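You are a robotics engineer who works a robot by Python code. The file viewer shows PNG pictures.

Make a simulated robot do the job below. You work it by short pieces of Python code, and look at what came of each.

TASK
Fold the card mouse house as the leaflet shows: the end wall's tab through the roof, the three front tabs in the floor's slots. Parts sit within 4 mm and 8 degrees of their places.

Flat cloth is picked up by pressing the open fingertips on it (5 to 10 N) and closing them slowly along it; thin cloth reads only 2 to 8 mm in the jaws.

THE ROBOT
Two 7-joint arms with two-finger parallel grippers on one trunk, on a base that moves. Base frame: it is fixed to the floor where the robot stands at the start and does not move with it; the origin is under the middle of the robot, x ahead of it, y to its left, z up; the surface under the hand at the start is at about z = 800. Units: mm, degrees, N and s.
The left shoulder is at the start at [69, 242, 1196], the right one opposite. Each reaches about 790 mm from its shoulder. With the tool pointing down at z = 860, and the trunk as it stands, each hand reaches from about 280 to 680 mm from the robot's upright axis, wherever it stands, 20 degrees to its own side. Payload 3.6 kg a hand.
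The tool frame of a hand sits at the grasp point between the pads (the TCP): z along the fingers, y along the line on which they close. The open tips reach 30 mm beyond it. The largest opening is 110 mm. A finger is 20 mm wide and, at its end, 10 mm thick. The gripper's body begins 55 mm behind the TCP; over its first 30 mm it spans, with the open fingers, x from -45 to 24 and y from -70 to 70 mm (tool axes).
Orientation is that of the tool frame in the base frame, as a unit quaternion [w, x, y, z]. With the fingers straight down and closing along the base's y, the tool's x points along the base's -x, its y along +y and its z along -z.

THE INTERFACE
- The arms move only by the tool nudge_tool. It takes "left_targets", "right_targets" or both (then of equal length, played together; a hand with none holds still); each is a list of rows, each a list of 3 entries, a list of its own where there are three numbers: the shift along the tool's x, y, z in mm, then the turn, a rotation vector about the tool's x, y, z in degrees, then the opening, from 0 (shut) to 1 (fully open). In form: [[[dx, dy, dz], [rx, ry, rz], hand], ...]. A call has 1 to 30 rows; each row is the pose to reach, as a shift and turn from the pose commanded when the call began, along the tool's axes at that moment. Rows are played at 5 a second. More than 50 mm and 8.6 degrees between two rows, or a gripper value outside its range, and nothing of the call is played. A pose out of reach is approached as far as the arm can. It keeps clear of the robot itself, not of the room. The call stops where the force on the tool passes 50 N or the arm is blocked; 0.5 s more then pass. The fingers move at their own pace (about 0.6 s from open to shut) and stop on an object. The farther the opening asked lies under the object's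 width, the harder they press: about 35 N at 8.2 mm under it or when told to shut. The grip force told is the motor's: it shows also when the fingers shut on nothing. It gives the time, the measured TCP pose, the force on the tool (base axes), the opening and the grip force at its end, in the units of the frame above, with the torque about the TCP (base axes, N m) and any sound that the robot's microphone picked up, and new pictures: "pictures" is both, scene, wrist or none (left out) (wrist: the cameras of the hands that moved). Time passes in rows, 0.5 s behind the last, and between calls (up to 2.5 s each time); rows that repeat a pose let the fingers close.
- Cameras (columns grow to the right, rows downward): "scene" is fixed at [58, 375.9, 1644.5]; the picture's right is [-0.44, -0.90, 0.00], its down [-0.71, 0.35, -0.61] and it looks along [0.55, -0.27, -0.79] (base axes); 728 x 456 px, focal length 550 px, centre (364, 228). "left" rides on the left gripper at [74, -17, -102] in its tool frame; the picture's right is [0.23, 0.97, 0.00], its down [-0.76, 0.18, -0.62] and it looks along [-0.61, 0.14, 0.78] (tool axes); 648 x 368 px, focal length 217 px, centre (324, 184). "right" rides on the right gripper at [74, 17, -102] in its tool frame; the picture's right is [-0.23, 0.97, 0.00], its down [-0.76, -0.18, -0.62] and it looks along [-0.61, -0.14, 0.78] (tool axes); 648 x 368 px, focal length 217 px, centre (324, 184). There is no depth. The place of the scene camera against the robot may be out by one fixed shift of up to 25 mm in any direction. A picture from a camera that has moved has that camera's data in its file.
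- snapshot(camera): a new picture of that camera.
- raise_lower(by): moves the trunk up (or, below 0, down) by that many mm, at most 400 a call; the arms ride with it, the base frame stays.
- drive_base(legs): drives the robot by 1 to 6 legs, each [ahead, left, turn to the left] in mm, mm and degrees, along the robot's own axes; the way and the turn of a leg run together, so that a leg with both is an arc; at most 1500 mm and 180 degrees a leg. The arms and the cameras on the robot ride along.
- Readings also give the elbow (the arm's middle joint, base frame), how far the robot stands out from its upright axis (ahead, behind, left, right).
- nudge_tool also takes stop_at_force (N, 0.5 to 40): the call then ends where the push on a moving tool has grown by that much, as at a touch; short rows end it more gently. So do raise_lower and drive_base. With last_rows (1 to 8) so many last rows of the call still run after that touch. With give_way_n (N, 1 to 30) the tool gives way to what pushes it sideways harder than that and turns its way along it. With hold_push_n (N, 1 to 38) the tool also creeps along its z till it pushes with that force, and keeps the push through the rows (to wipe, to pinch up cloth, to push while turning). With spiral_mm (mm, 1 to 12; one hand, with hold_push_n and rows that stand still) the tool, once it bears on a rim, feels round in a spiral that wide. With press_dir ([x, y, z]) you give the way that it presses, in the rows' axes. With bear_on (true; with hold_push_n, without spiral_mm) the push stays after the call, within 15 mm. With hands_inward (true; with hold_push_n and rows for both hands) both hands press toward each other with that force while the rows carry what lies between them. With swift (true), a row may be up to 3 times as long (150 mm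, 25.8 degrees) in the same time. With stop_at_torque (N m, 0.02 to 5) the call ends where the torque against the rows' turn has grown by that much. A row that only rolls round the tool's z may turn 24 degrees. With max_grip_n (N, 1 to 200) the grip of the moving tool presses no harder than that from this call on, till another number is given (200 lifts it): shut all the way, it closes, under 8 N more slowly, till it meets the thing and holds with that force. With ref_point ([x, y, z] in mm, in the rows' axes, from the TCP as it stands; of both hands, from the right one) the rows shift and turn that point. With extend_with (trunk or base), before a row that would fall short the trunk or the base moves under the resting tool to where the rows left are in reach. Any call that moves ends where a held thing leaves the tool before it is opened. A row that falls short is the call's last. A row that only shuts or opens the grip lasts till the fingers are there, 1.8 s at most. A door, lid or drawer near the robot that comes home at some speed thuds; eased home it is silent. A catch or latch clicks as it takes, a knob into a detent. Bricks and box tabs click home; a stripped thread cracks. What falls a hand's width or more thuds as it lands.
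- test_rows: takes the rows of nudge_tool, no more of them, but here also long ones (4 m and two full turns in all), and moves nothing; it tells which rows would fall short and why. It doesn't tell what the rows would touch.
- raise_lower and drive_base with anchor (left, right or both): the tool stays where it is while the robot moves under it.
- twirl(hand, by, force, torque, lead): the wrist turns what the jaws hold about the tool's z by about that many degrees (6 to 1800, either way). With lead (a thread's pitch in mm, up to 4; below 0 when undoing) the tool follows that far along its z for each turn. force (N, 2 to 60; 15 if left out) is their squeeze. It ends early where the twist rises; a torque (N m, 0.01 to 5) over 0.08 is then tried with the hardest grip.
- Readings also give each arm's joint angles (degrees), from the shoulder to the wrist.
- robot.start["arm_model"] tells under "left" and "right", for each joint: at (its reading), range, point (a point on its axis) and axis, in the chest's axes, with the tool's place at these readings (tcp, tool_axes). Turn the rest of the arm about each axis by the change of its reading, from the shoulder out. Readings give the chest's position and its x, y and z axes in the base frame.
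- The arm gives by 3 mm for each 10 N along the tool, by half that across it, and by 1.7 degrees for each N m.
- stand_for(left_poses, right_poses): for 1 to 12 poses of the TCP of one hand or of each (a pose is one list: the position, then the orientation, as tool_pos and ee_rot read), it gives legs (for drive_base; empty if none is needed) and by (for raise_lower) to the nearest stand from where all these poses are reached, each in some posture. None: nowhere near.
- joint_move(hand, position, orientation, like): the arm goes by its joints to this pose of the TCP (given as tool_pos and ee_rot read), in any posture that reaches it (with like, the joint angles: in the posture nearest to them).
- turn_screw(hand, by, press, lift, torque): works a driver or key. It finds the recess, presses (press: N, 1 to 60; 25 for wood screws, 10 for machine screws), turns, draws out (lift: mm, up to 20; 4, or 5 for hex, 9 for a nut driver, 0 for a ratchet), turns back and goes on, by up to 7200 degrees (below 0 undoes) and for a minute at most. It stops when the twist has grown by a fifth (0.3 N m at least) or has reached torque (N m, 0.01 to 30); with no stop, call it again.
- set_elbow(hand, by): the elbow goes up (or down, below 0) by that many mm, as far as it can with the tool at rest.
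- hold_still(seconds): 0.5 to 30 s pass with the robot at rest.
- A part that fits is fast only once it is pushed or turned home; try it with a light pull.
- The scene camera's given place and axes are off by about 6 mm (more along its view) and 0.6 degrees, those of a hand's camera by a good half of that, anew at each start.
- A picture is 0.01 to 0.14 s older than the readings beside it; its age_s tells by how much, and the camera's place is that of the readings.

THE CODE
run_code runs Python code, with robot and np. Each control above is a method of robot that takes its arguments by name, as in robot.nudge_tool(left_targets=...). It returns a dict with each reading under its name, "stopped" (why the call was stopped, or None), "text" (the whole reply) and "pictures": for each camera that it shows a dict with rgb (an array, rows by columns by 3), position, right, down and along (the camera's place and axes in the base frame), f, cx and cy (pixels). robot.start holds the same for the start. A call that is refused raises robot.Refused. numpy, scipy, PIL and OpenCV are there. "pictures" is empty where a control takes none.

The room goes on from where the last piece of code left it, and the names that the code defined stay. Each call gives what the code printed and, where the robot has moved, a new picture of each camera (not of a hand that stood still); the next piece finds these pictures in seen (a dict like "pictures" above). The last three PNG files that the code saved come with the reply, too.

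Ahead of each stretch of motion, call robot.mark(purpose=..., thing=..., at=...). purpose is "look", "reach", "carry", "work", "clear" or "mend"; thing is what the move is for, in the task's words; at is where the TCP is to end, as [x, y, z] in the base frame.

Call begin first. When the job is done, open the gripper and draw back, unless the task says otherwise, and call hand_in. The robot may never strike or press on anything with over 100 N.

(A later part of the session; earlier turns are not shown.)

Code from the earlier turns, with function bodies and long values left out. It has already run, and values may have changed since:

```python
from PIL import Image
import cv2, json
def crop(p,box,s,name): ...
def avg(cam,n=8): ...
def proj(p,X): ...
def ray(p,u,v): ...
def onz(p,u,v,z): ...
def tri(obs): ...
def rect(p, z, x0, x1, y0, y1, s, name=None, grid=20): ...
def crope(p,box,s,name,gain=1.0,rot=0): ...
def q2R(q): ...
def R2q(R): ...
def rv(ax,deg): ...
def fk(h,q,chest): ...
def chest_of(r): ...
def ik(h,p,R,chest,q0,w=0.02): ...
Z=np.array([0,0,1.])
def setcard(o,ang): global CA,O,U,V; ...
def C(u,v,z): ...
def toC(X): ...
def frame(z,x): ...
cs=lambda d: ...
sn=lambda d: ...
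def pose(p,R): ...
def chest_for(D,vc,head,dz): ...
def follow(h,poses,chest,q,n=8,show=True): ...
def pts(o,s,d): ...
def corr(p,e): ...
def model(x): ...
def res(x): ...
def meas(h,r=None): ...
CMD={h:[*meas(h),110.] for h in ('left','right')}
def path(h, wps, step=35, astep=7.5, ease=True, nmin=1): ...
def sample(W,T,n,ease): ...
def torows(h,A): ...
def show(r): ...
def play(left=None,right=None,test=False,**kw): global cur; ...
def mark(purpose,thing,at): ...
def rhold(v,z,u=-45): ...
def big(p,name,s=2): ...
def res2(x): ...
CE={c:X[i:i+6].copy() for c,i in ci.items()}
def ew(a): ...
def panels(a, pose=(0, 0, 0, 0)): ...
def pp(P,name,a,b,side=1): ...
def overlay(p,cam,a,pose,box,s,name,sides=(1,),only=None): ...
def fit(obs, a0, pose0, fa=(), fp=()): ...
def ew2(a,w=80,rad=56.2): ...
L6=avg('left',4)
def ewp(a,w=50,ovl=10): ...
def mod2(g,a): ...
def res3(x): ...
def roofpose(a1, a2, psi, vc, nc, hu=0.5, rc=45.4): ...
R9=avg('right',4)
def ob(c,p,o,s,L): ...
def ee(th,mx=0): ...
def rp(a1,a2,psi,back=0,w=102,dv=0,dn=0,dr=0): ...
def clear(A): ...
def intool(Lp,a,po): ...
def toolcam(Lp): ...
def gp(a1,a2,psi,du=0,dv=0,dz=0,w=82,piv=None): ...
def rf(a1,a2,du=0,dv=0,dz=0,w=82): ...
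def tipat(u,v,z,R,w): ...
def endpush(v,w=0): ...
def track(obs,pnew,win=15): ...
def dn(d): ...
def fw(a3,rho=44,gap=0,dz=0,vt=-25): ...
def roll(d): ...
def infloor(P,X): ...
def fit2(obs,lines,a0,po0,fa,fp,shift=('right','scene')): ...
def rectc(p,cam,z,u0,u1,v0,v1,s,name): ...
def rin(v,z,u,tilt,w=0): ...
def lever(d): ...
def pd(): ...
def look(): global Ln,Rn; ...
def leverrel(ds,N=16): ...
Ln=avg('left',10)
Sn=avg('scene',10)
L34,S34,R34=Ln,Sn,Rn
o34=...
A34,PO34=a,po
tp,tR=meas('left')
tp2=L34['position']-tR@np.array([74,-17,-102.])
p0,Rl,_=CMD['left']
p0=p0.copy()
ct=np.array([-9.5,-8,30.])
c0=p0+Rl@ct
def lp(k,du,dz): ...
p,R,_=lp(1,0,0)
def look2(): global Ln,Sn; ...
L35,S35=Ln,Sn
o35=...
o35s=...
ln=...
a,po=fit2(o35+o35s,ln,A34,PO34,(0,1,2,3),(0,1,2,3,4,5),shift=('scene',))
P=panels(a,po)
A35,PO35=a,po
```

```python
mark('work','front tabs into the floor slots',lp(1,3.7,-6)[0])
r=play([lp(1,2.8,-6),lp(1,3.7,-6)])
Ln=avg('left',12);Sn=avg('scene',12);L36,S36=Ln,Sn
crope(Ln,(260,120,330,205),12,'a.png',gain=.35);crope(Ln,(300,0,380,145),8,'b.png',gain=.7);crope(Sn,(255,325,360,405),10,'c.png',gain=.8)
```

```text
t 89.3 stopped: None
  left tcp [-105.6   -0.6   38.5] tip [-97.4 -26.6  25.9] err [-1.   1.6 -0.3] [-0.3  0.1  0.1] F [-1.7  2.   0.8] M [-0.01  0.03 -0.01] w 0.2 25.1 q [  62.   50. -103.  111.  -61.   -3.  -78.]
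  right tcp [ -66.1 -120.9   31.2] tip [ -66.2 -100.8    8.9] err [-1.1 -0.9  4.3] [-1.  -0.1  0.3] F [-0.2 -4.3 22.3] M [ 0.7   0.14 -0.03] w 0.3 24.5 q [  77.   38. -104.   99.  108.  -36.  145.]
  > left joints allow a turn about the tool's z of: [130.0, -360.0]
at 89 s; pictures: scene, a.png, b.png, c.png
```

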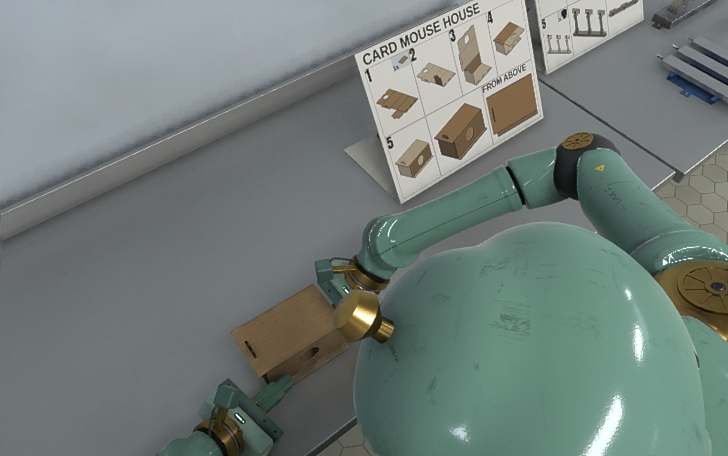

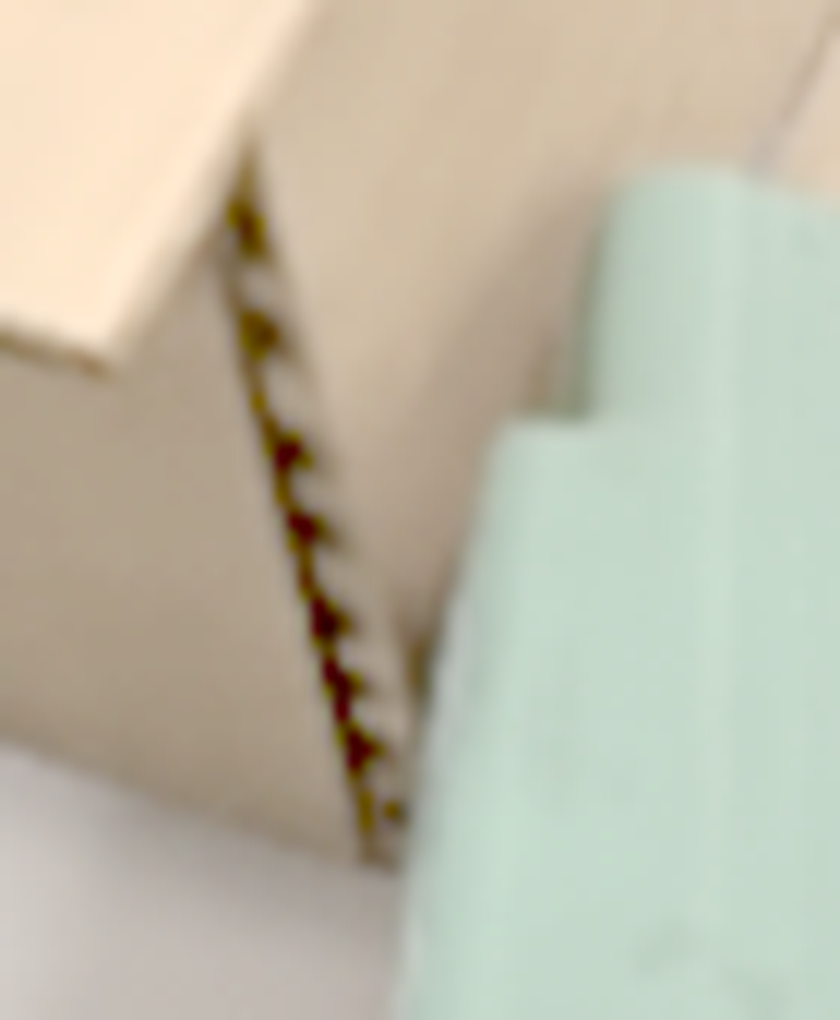

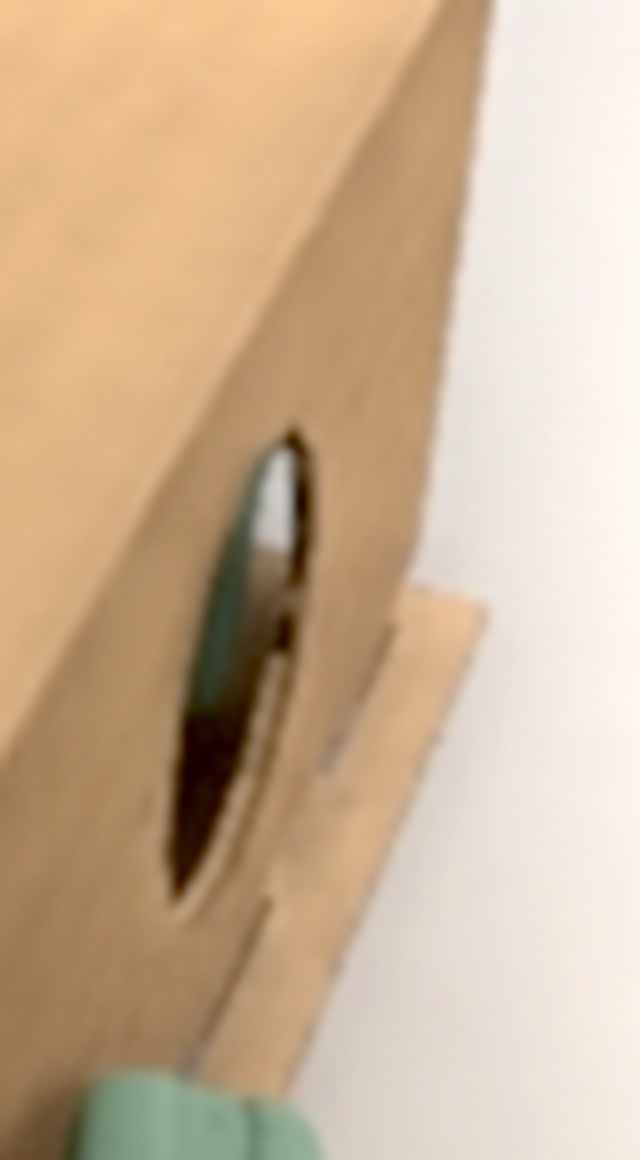

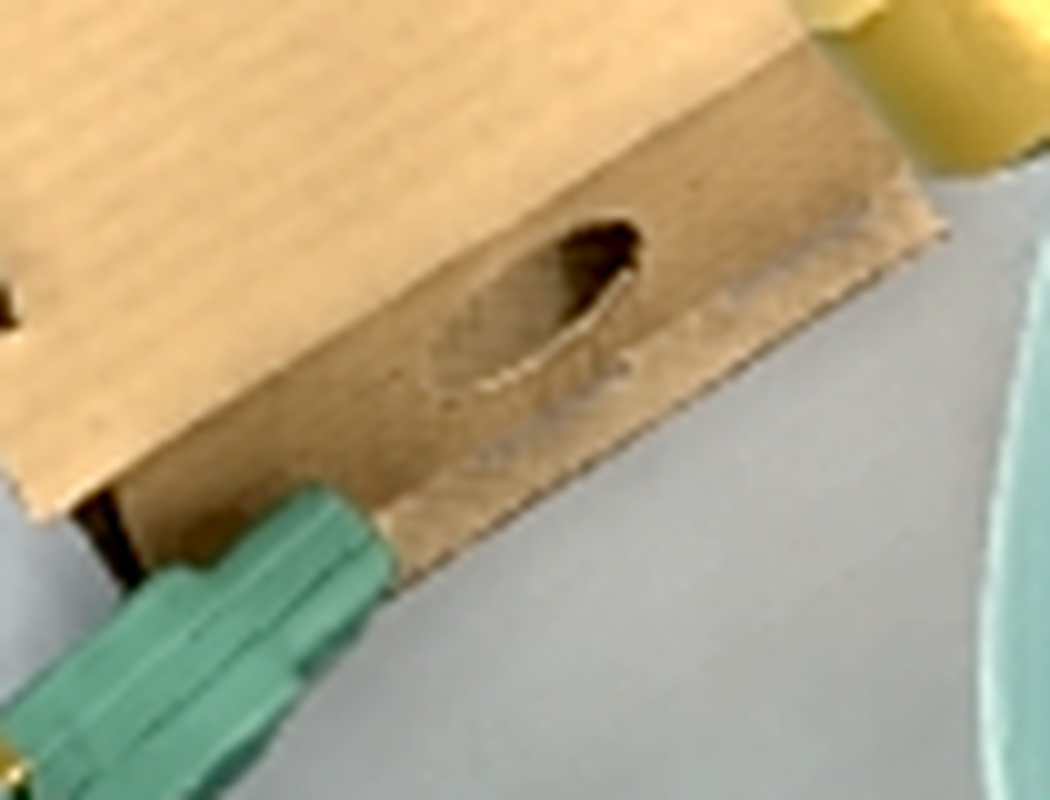

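```python
mark('work','lower the front tabs into the floor slots',lever(2)[0])
r=leverrel((-1,-2,-3,-4.5,-7,-10),N=14)
Ln=avg('left',12);Sn=avg('scene',12);Rn=avg('right',12);L37,S37,R37=Ln,Sn,Rn
crope(Ln,(40,0,380,240),4,'b.png',gain=.6);crope(Rn,(220,130,520,240),4,'a.png',gain=.5);crope(Sn,(255,325,360,405),10,'c.png',gain=.8)
o37=track(o35,Ln,win=20);a,po=fit(o37,A35,PO35,fa=(0,1,2),fp=(0,1,2,3,4,5))
```

```text
t 90.9 stopped: None
  left tcp [-105.3   -0.7   38.3] tip [-97.1 -26.7  25.7] err [-0.6  1.5 -0.5] [-0.3  0.2 -0. ] F [-1.2  0.5  1. ] M [0.   0.02 0.01] w 0.2 25.6 q [  62.   50. -103.  111.  -61.   -3.  -78.]
  right tcp [ -66.  -124.6   29.4] tip [ -66.2 -101.4   10.4] err [-0.1 -1.   2.7] [0. 0. 0.] F [-0.8 -0.2 12.7] M [ 0.2  -0.01 -0.01] w 0.3 24.4 q [ 67.  41. -95.  96. 121. -36. 126.]
  > right joints allow a turn about the tool's z of: [80.0, -310.0]
[[2.200000047683716, 0.10000000149011612], [2.799999952316284, 0.4000000059604645], [2.9000000953674316, 0.4000000059604645], [1.600000023841858, 0.5], [2.4000000953674316, 0.6000000238418579], [2.9000000953674316, 0.699999988079071], [1.399999976158142, 0.6000000238418579], [3.799999952316284, 1.0], [0.699999988079071, -0.10000000149011612], [2.0, 0.10000000149011612]]
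angles [90.5 89.4 86.4 88.8] pose [ 4.7 -1.9 -1.7  3.2 -0.2 -1.1] res [ 1.1  0.8 -0.1  0.5  0.6  0.8  0.4 -0.4 -0.7 -1.3  0.4  0.9 -2.2 -1.1
 -1.7 -1.1  2.9  1.5 -0.6 -0.5]
at 91 s; pictures: scene, right, b.png, a.png, c.png
```

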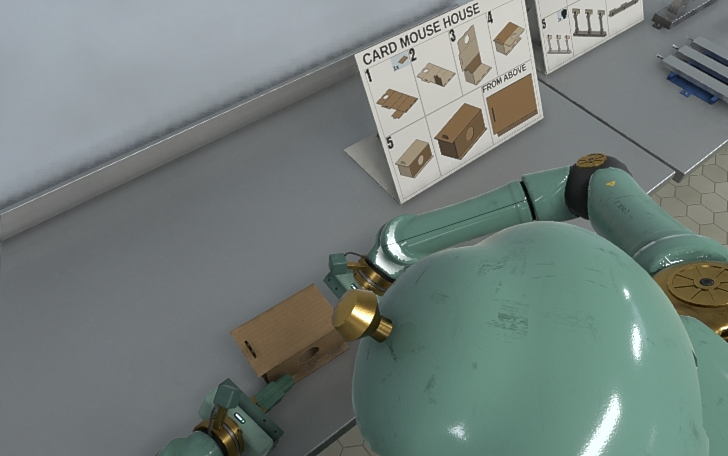

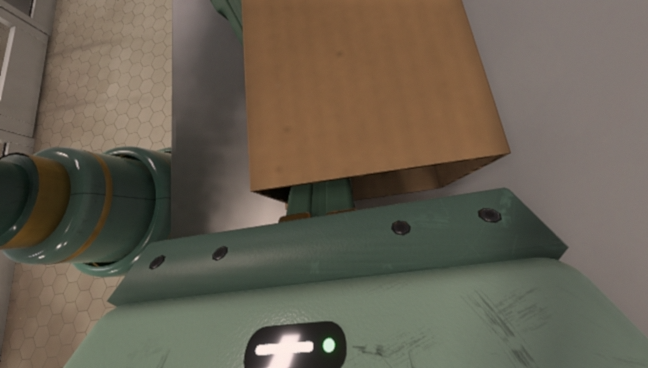

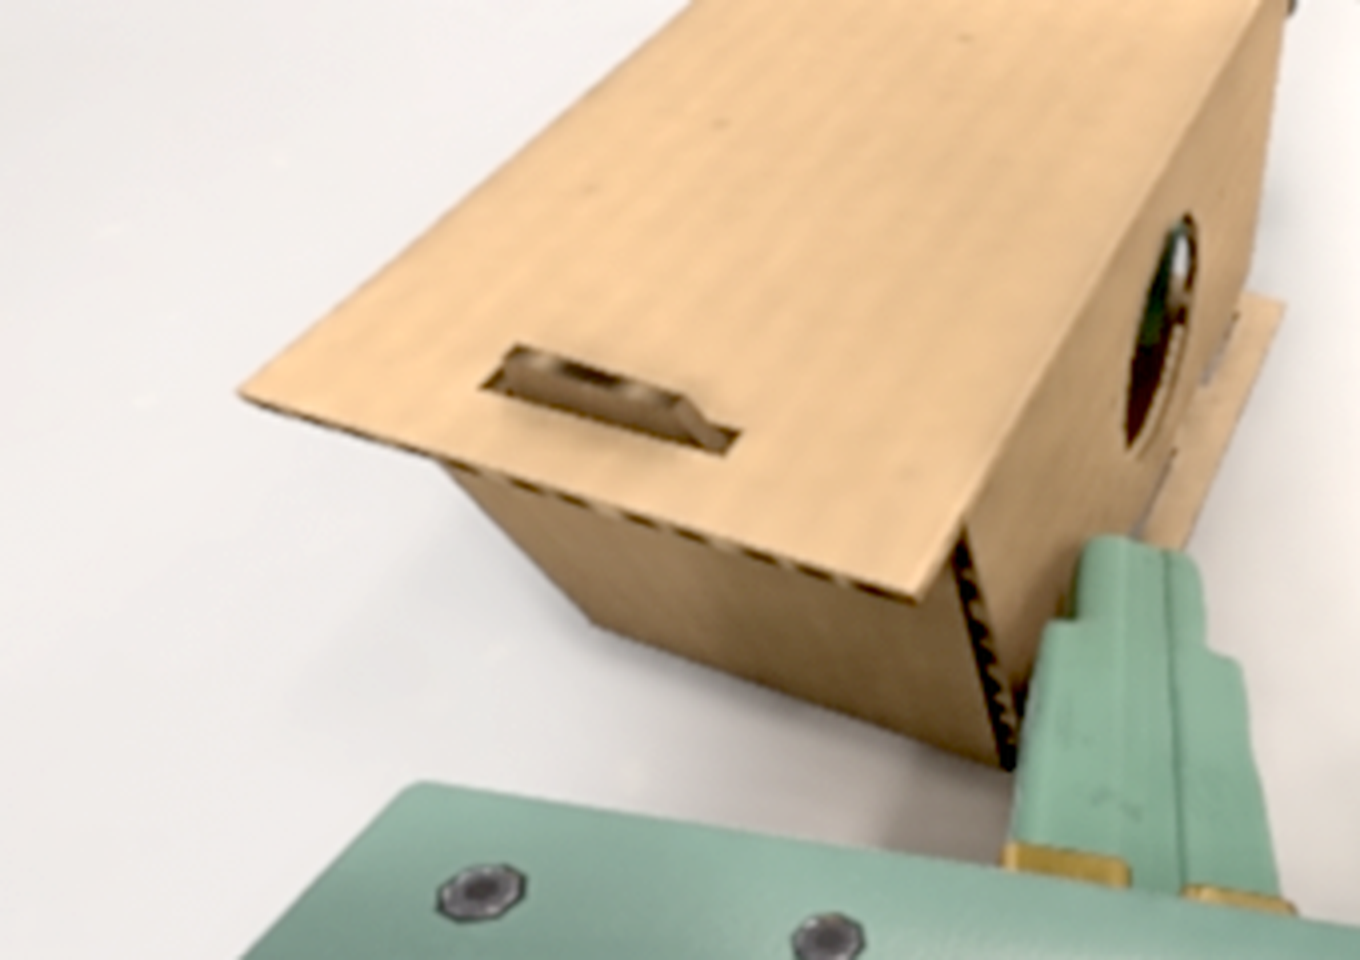

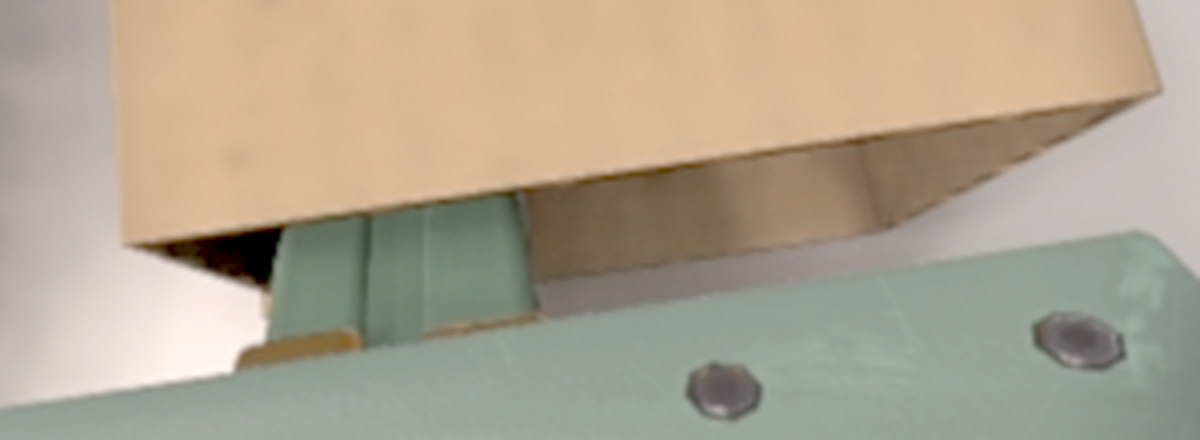

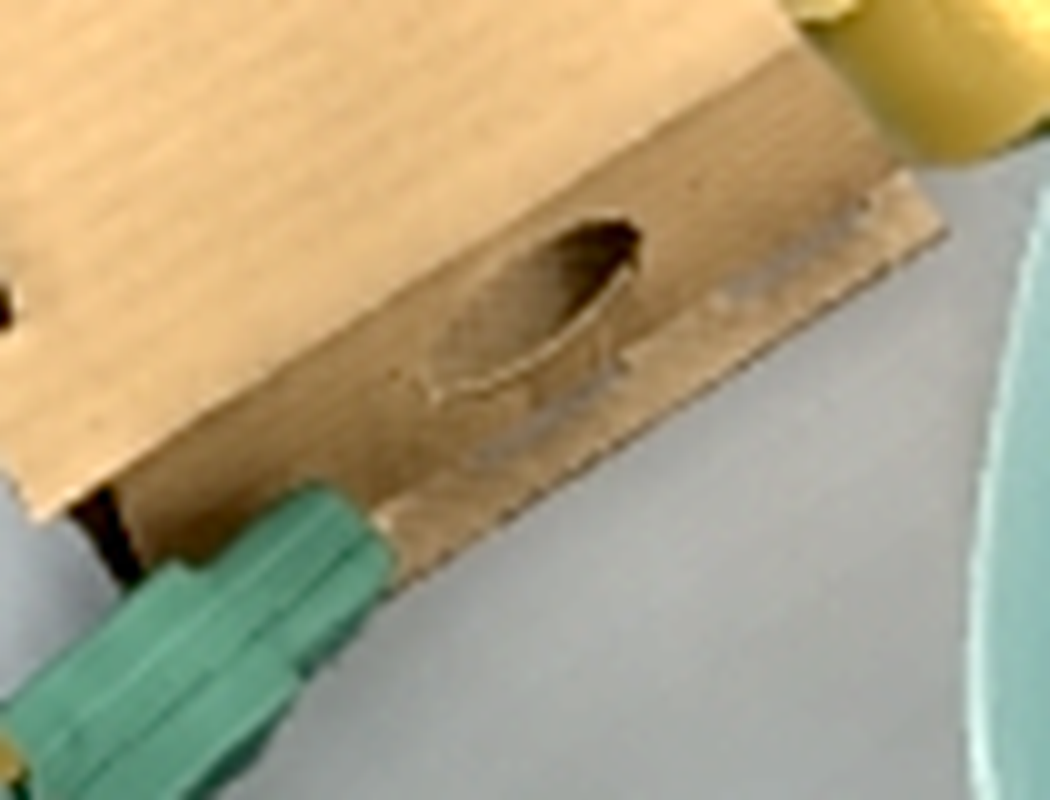

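```python
mark('work','front tabs into the floor slots',lp(1,3.6,-11.5)[0])
clear([lp(1,3.6,-11.5)])
p,R,_=lp(1,3.6,-11.5);print([round(toC(p+R@x)[2]) for x in ([-45,25,-55],[-45,-25,-55],[-26,70,-55],[-26,-70,-55])])
r=play([lp(1,3.6,z) for z in (-7,-8.2,-9.4,-10.5,-11.5)],stop_at_force=6)
Ln=avg('left',12);Sn=avg('scene',12);Rn=avg('right',12);L38,S38,R38=Ln,Sn,Rn
crope(Ln,(40,0,380,240),4,'b.png',gain=.6);crope(Rn,(220,130,520,240),4,'a.png',gain=.5);crope(Sn,(255,325,360,405),10,'c.png',gain=.8)
```

```text
tip [-96. -28.  21.] tipminz 9.9 body minz 4 minv 19 cam [-122.   60.  154.] wrist [-157.  162.  114.]
[12, 21, 21, 46]
t 92.3 stopped: None
  left tcp [-1.057e+02  1.000e-01  3.160e+01] tip [-97.6 -25.9  18.9] err [-1.   2.4 -1.7] [-0.2  0.3 -0.1] F [-0.7  0.7 -0.7] M [ 0.05  0.04 -0.03] w 0.2 25.3 q [  59.   50. -100.  110.  -62.   -2.  -79.]
  right tcp [ -66.1 -124.4   29.4] tip [ -66.2 -101.1   10.5] err [-0.2 -0.8  2.7] [ 0.1 -0.  -0.1] F [ 0.5  0.2 12.9] M [ 0.21  0.01 -0.01] w 0.3 24.5 q [ 67.  41. -95.  96. 121. -36. 126.]
  > left joints allow a turn about the tool's z of: [140.0, -360.0]
at 92 s; pictures: scene, left, b.png, a.png, c.png
```

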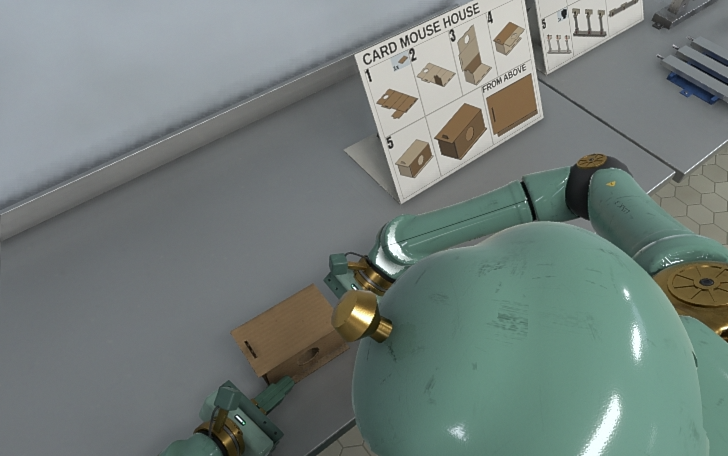

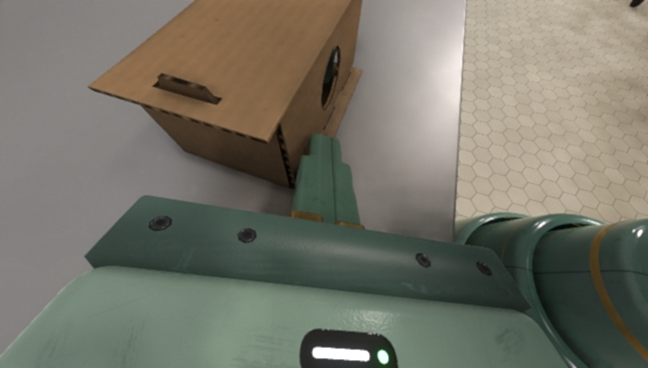

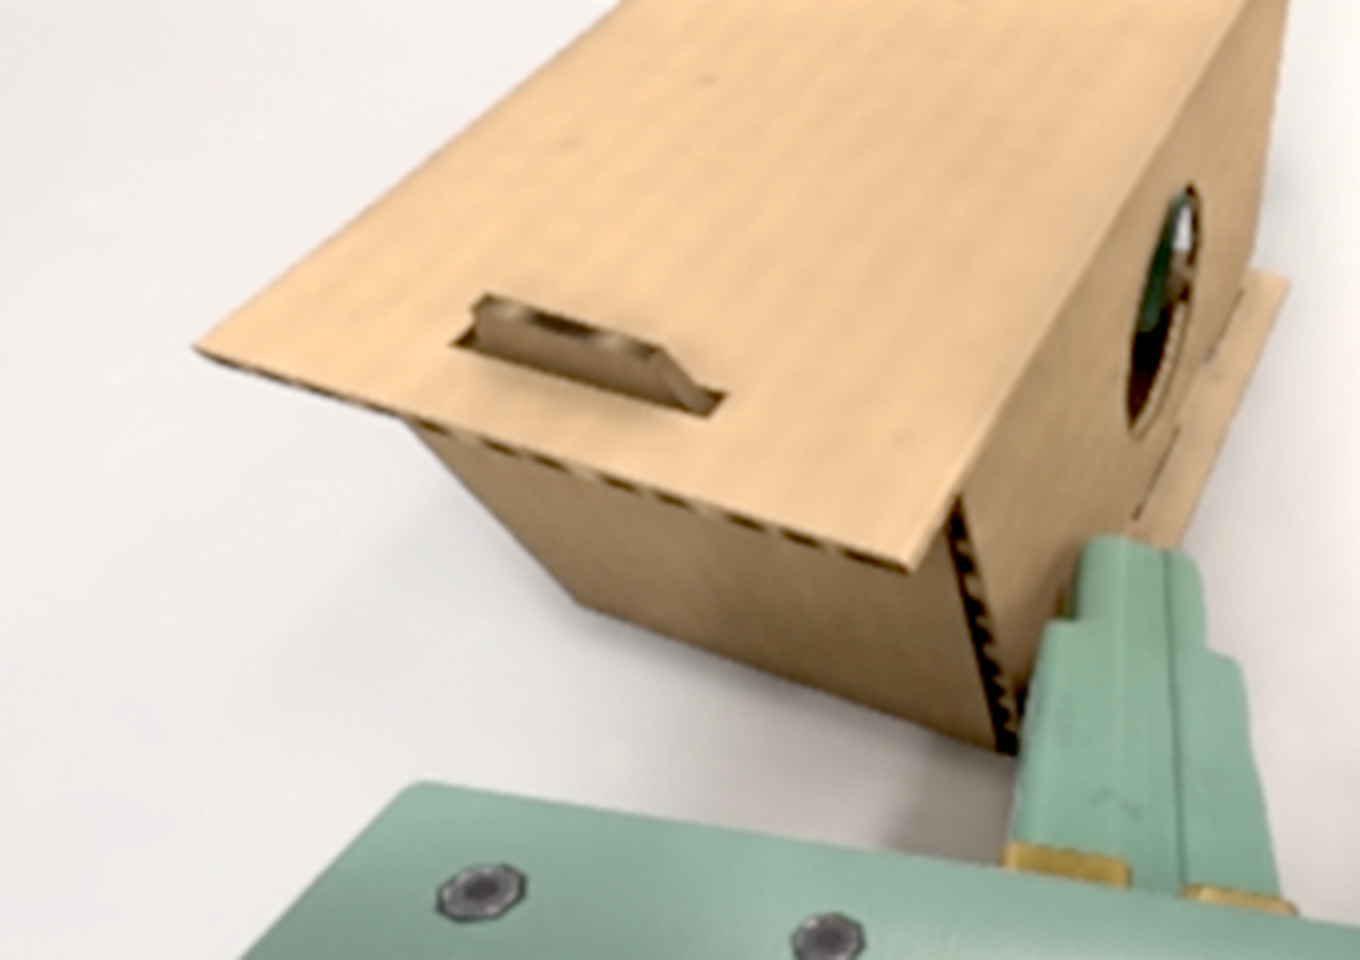

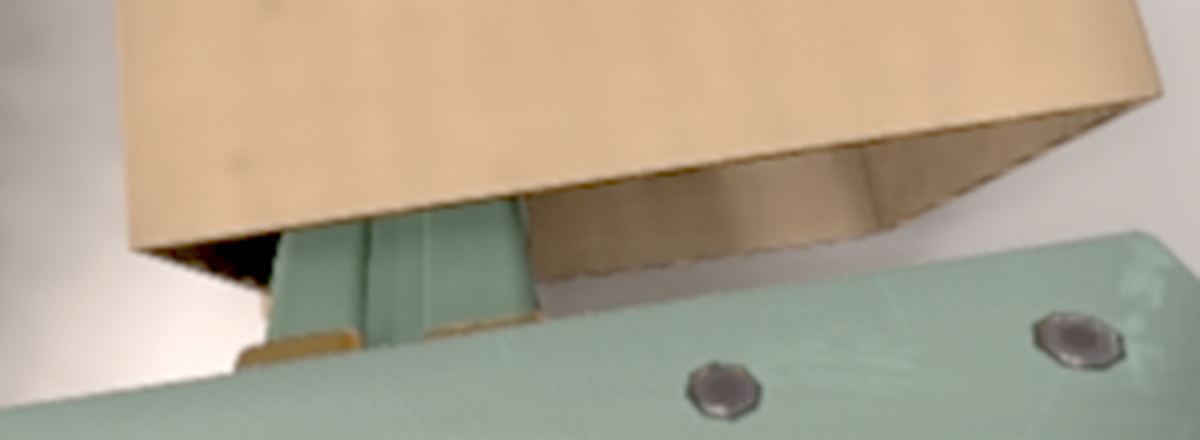

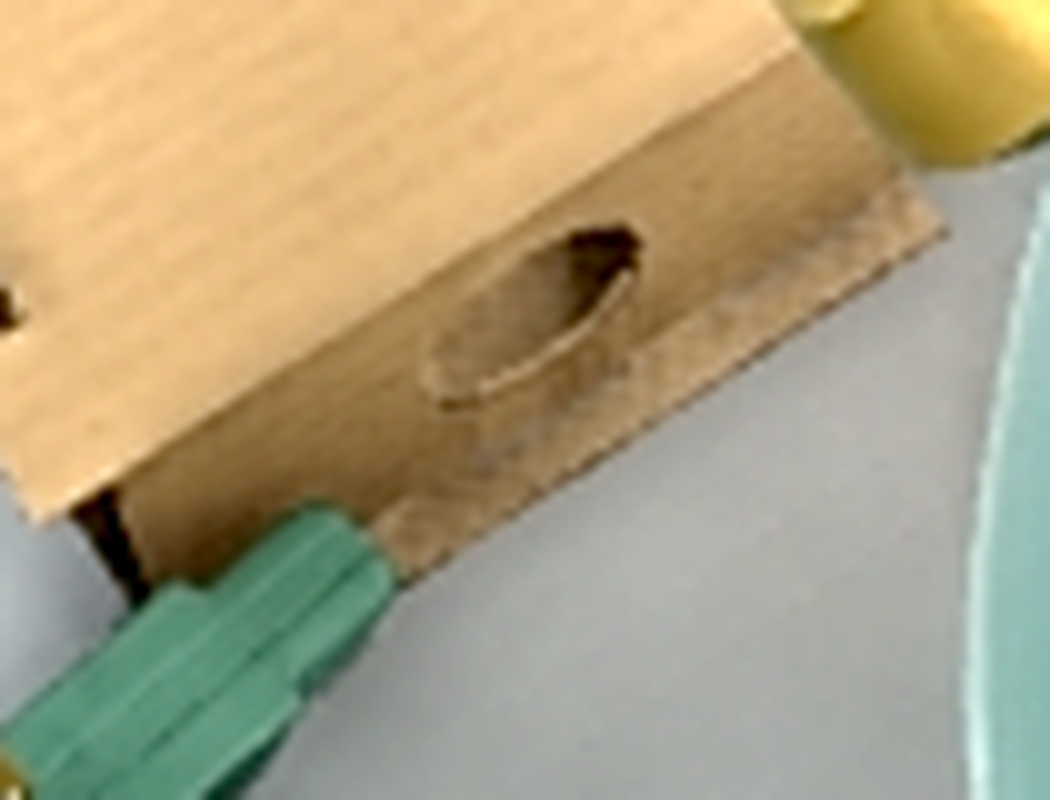

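```python
oR=ob('right',R37,(220,130),4,[('roof',90.7,-140,-1,122,245),('roof',0,-140,-1,1163,91),('floor',0,-140,-1,893,230),('roof',78,-132,-1,236,157)])+ob('right',R37,(0,0),1,[('roof',75,-117,-1,286.5,131),('roof',55,-85,-1,339,54)])
_=track(oR,R38)
def obsL(L,d): return ob('left',L,(40,0),4,[k+v for k,v in zip([('roof',28.6,1.8,-1),('roof',62.4,-2.2,-1),('roof',62.4,1.8,-1),('roof',0,11.3,-1),('end',73.5,-34.35,1),('end',73.5,-56.35,1),('floor',0,0,-1),('roof',90.7,11.3,-1),('floor',-87.8,0,-1),('floor',-101.9,-140,1)],d)])
o37=obsL(L37,[(477,388),(745,432),(724,457),(235,391),(517,344),(685,391),(593,624),(920,596),(998,768),(1288,302)])
o38=obsL(L38,[(448,345),(730,394),(707,419),(190,346),(487,292),(664,344),(579,604),(912,567),(995,750),(1291,280)])
for o in (o37,o38):
    a,po=fit(o,A35,list(PO35[:4])+[0,0],fa=(0,1,2),fp=(0,1,2,3));P=panels(a,po);print(infloor(P,pp(P,'front',0,-70,0)))
crope(L38,(305,50,375,145),12,'a.png',gain=.8);crope(L37,(305,55,375,150),12,'b.png',gain=.8);crope(L38,(265,150,315,205),16,'c.png',gain=.35)
```

```text
[[1.600000023841858, 1.0], [0.20000000298023224, 0.800000011920929], [-0.0, 0.10000000149011612], [0.800000011920929, 1.5], [0.8999999761581421, 1.7000000476837158], [0.20000000298023224, 1.7999999523162842]]
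angles [90.3 88.9 87.9 88.8] pose [ 3.4 -1.5 -1.4  2.5  0.   0. ] res [ 1.3  1.3 -0.3  0.9  0.2  0.8  0.8  0.5 -1.2 -1.5 -0.4 -0.2 -0.3  0.1
 -2.  -1.3  3.   0.5  0.6 -1.4]
[-89.4 -70.   69.5]
angles [90.2 88.5 89.4 88.8] pose [ 3.8 -1.4 -1.3  1.2  0.   0. ] res [ 1.3  1.5 -0.4  1.1  0.4  1.1  0.9  0.3 -1.2 -1.1 -0.4 -0.6 -0.7  0.1
 -2.1 -1.9  3.1  0.9  0.8 -1.6]
[-89.  -70.   67.8]
at 92 s; pictures: a.png, b.png, c.png
```

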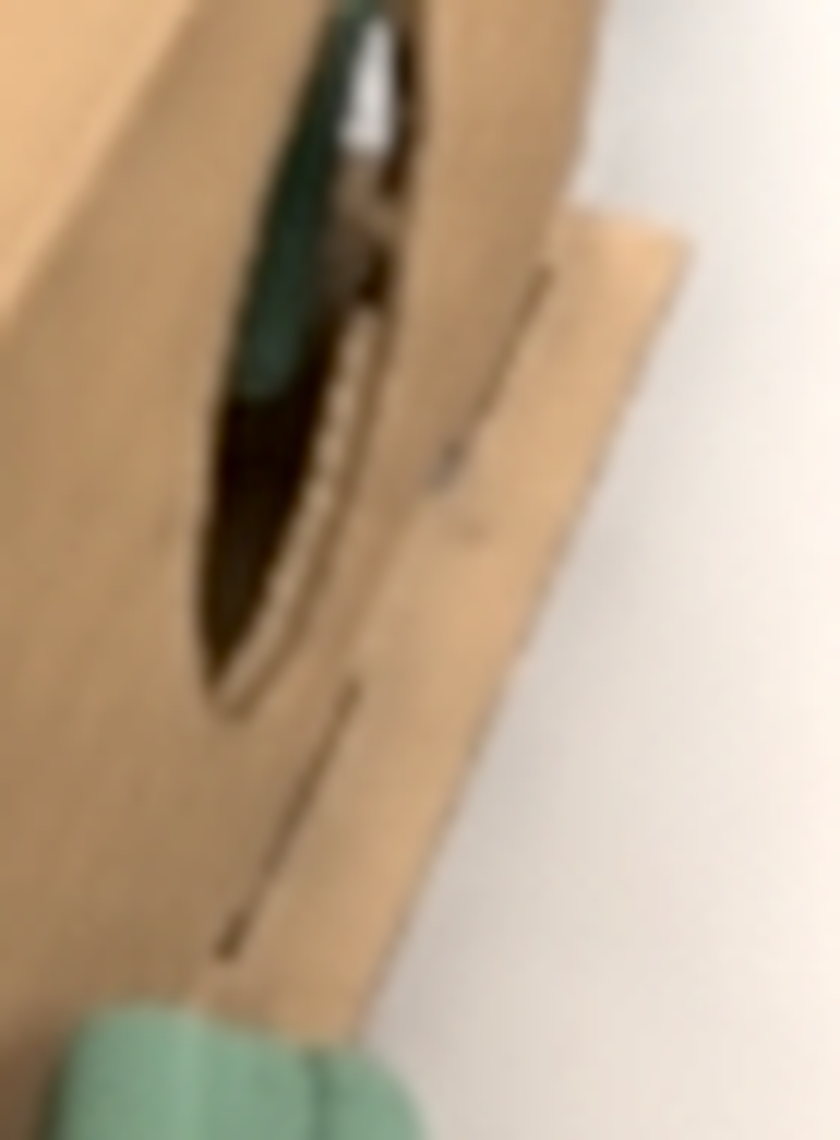

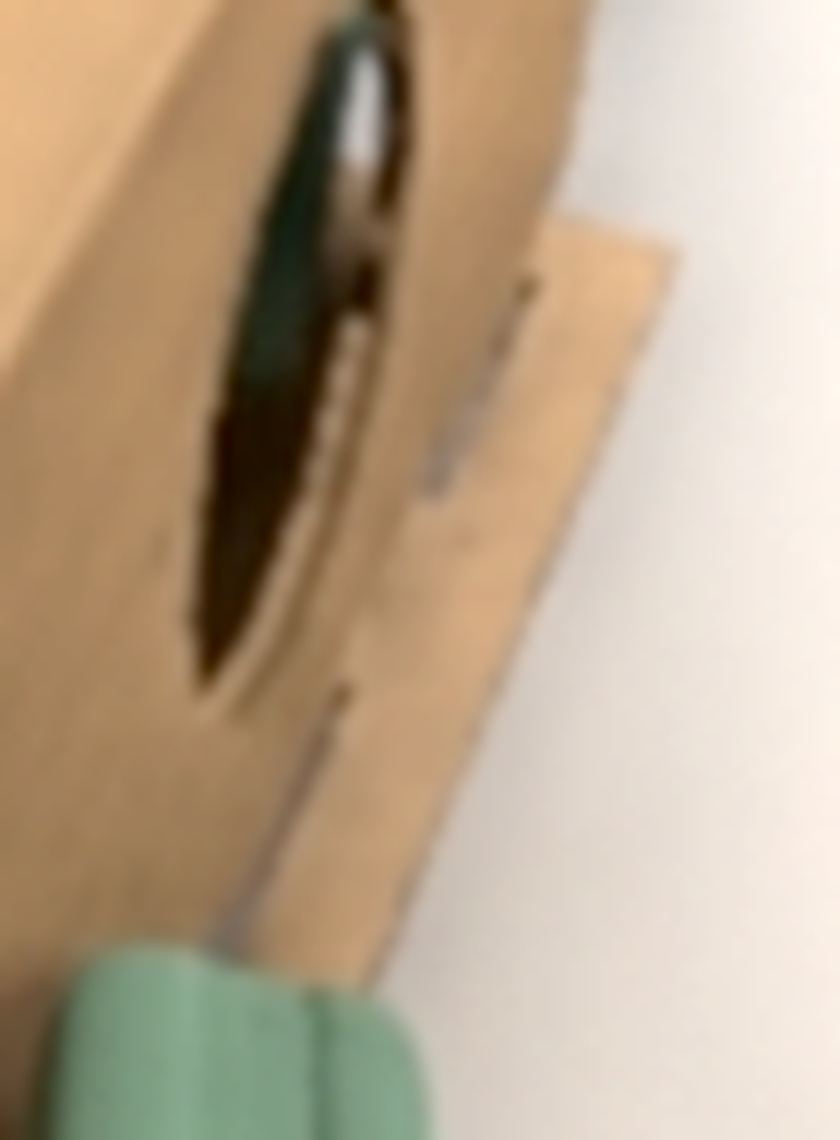

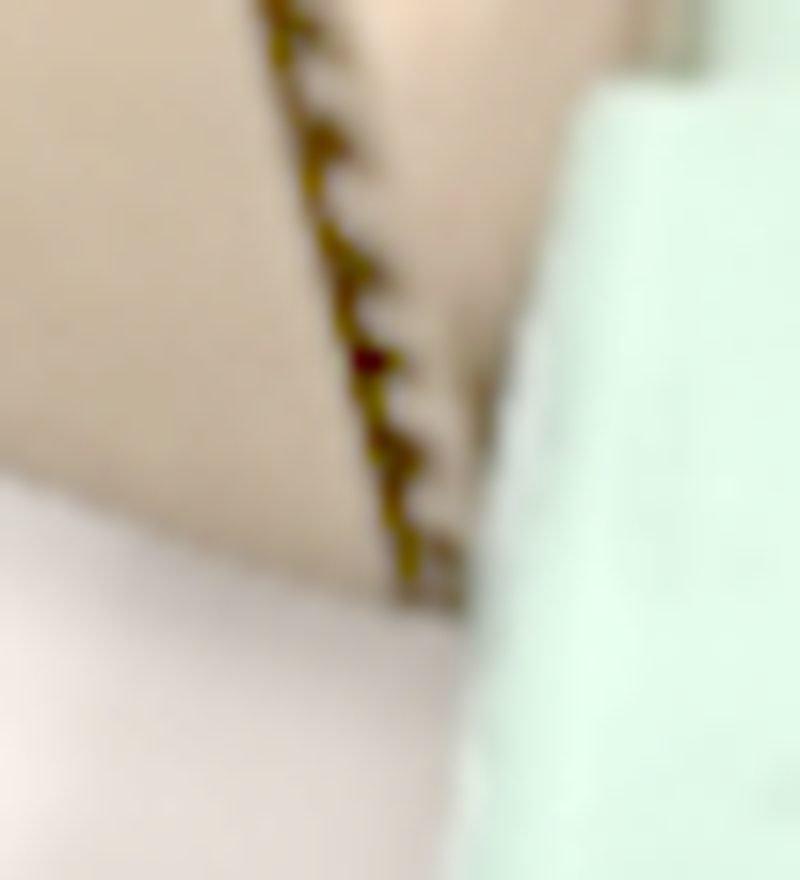

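```python
r=robot.hold_still(seconds=1.0);cur=r;show(r)
B=np.stack([U,V,Z]);print(B@np.array(r.get('left_mean force',r['left_contact_force'])),B@np.array(r.get('right_mean force',r['right_contact_force'])))
L39=avg('left',12);R39=avg('right',12)
_=track(oR,R39);_=track(o38,L39)
```

```text
t 93.3 stopped: None
  left tcp [-1.054e+02  1.000e-01  3.190e+01] tip [-97.2 -25.8  19.3] err [-0.7  2.4 -1.4] [-0.2  0.2  0.1] F [-1.1  1.2 -0.2] M [ 0.02 -0.   -0.02] w 0.2 25.7 q [  59.   50. -101.  110.  -62.   -2.  -79.]
  right tcp [ -66.  -124.4   29.4] tip [ -66.1 -101.1   10.5] err [-0.1 -0.8  2.7] [ 0.1 -0.  -0.1] F [-1.1  0.7 13.3] M [ 0.26 -0.01  0.01] w 0.3 24.8 q [ 67.  41. -95.  96. 121. -36. 126.]
  > left_mean force: [-1.3, 0.82, -0.69]
  > right_mean force: [0.04, 0.02, 13.09]
[-1.10110429  1.07236623 -0.69      ] [4.32841378e-02 1.12464844e-02 1.30900000e+01]
[[1.7999999523162842, 0.8999999761581421], [1.0, 0.800000011920929], [0.30000001192092896, 0.10000000149011612], [1.0, 1.2999999523162842], [1.2999999523162842, 1.399999976158142], [0.699999988079071, 1.399999976158142]]
[[0.6000000238418579, 0.5], [0.4000000059604645, 0.4000000059604645], [0.4000000059604645, 0.4000000059604645], [0.800000011920929, 0.4000000059604645], [1.2999999523162842, 0.699999988079071], [1.2000000476837158, 0.800000011920929], [0.5, 0.30000001192092896], [0.10000000149011612, 0.0], [0.10000000149011612, 0.20000000298023224], [0.5, -0.20000000298023224]]
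at 93 s; pictures: scene
```

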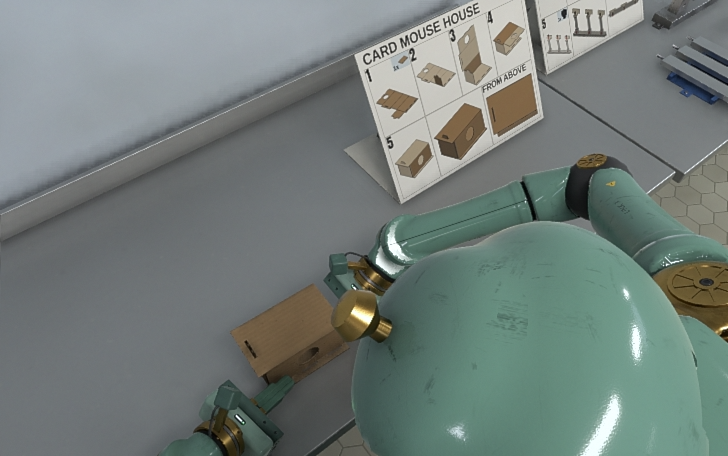

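```python
L39=avg('left',24);S39=avg('scene',24)
o39=track(o38,L39)
a,po=fit(o39,A35,list(PO35[:4])+[0,0],fa=(0,1,2),fp=(0,1,2,3,4,5));P=panels(a,po)
def rectf(p,cam,P,u0,u1,v0,v1,su,sv):
    q=corr(p,CE[cam]);us=u1-(np.arange(int((u1-u0)*su))+.5)/su;vs=v1-(np.arange(int((v1-v0)*sv))+.5)/sv
    o,e1,e2,n,_=P['floor'];Xw=o+us[:,None,None]*e1+vs[None,:,None]*e2+1.1*n;uv=proj(q,Xw).astype(np.float32)-.5
    im=cv2.remap(p['rgb'],uv[...,0],uv[...,1],cv2.INTER_CUBIC).astype(float);lo,hi=np.percentile(im,1),np.percentile(im,99)
    im=(np.clip((im-lo)/(hi-lo),0,1)*255).astype(np.uint8)
    for u in range(int(u0),int(u1)): 
        cv2.line(im,(0,int((u1-u)*su)),(10 if u%5 else 30,int((u1-u)*su)),(0,255,255),1)
        if u%5==0: cv2.putText(im,str(u),(32,int((u1-u)*su)+4),0,.45,(0,255,255),1)
    return im
a7,po7=fit(o37,A35,list(PO35[:4])+[0,0],fa=(0,1,2),fp=(0,1,2,3,4,5))
Image.fromarray(np.vstack([rectf(L39,'left',P,-106,-84,-150,-35,20,10),rectf(L37,'left',panels(a7,po7),-106,-84,-150,-35,20,10)])).save('a.png')
Image.fromarray(np.vstack([rectf(L6,'left',panels([50,0,0,0],(0.5,-.5,-.2,0)),-106,-84,-115,0,20,10),rectf(R9,'right',panels([50,0,0,0],(0.5,-.5,-.2,0)),-106,-84,-115,0,20,10)])).save('b.png')
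```

```text
[[0.699999988079071, 0.5], [0.30000001192092896, 0.4000000059604645], [0.4000000059604645, 0.30000001192092896], [1.0, 0.5], [1.2999999523162842, 0.800000011920929], [1.100000023841858, 0.8999999761581421], [0.699999988079071, 0.30000001192092896], [0.10000000149011612, 0.10000000149011612], [0.10000000149011612, 0.20000000298023224], [0.10000000149011612, 0.30000001192092896]]
angles [90.3 88.6 88.3 88.8] pose [ 4.9 -1.5 -1.5  1.7 -0.1 -1.1] res [ 1.   0.9 -0.1  0.8  0.6  0.9  0.2 -0.5 -0.7 -0.8  0.6  0.5 -2.3 -0.9
 -1.5 -1.6  2.2  1.2  0.1 -0.6]
angles [90.3 89.1 86.9 88.8] pose [ 4.1 -1.5 -1.5  3.2 -0.  -1. ] res [ 1.1  0.7 -0.   0.6  0.5  0.5  0.1 -0.3 -0.7 -1.2  0.5  0.9 -1.7 -0.6
 -1.4 -1.1  2.   0.9 -0.2 -0.5]
at 93 s; pictures: a.png, b.png
```

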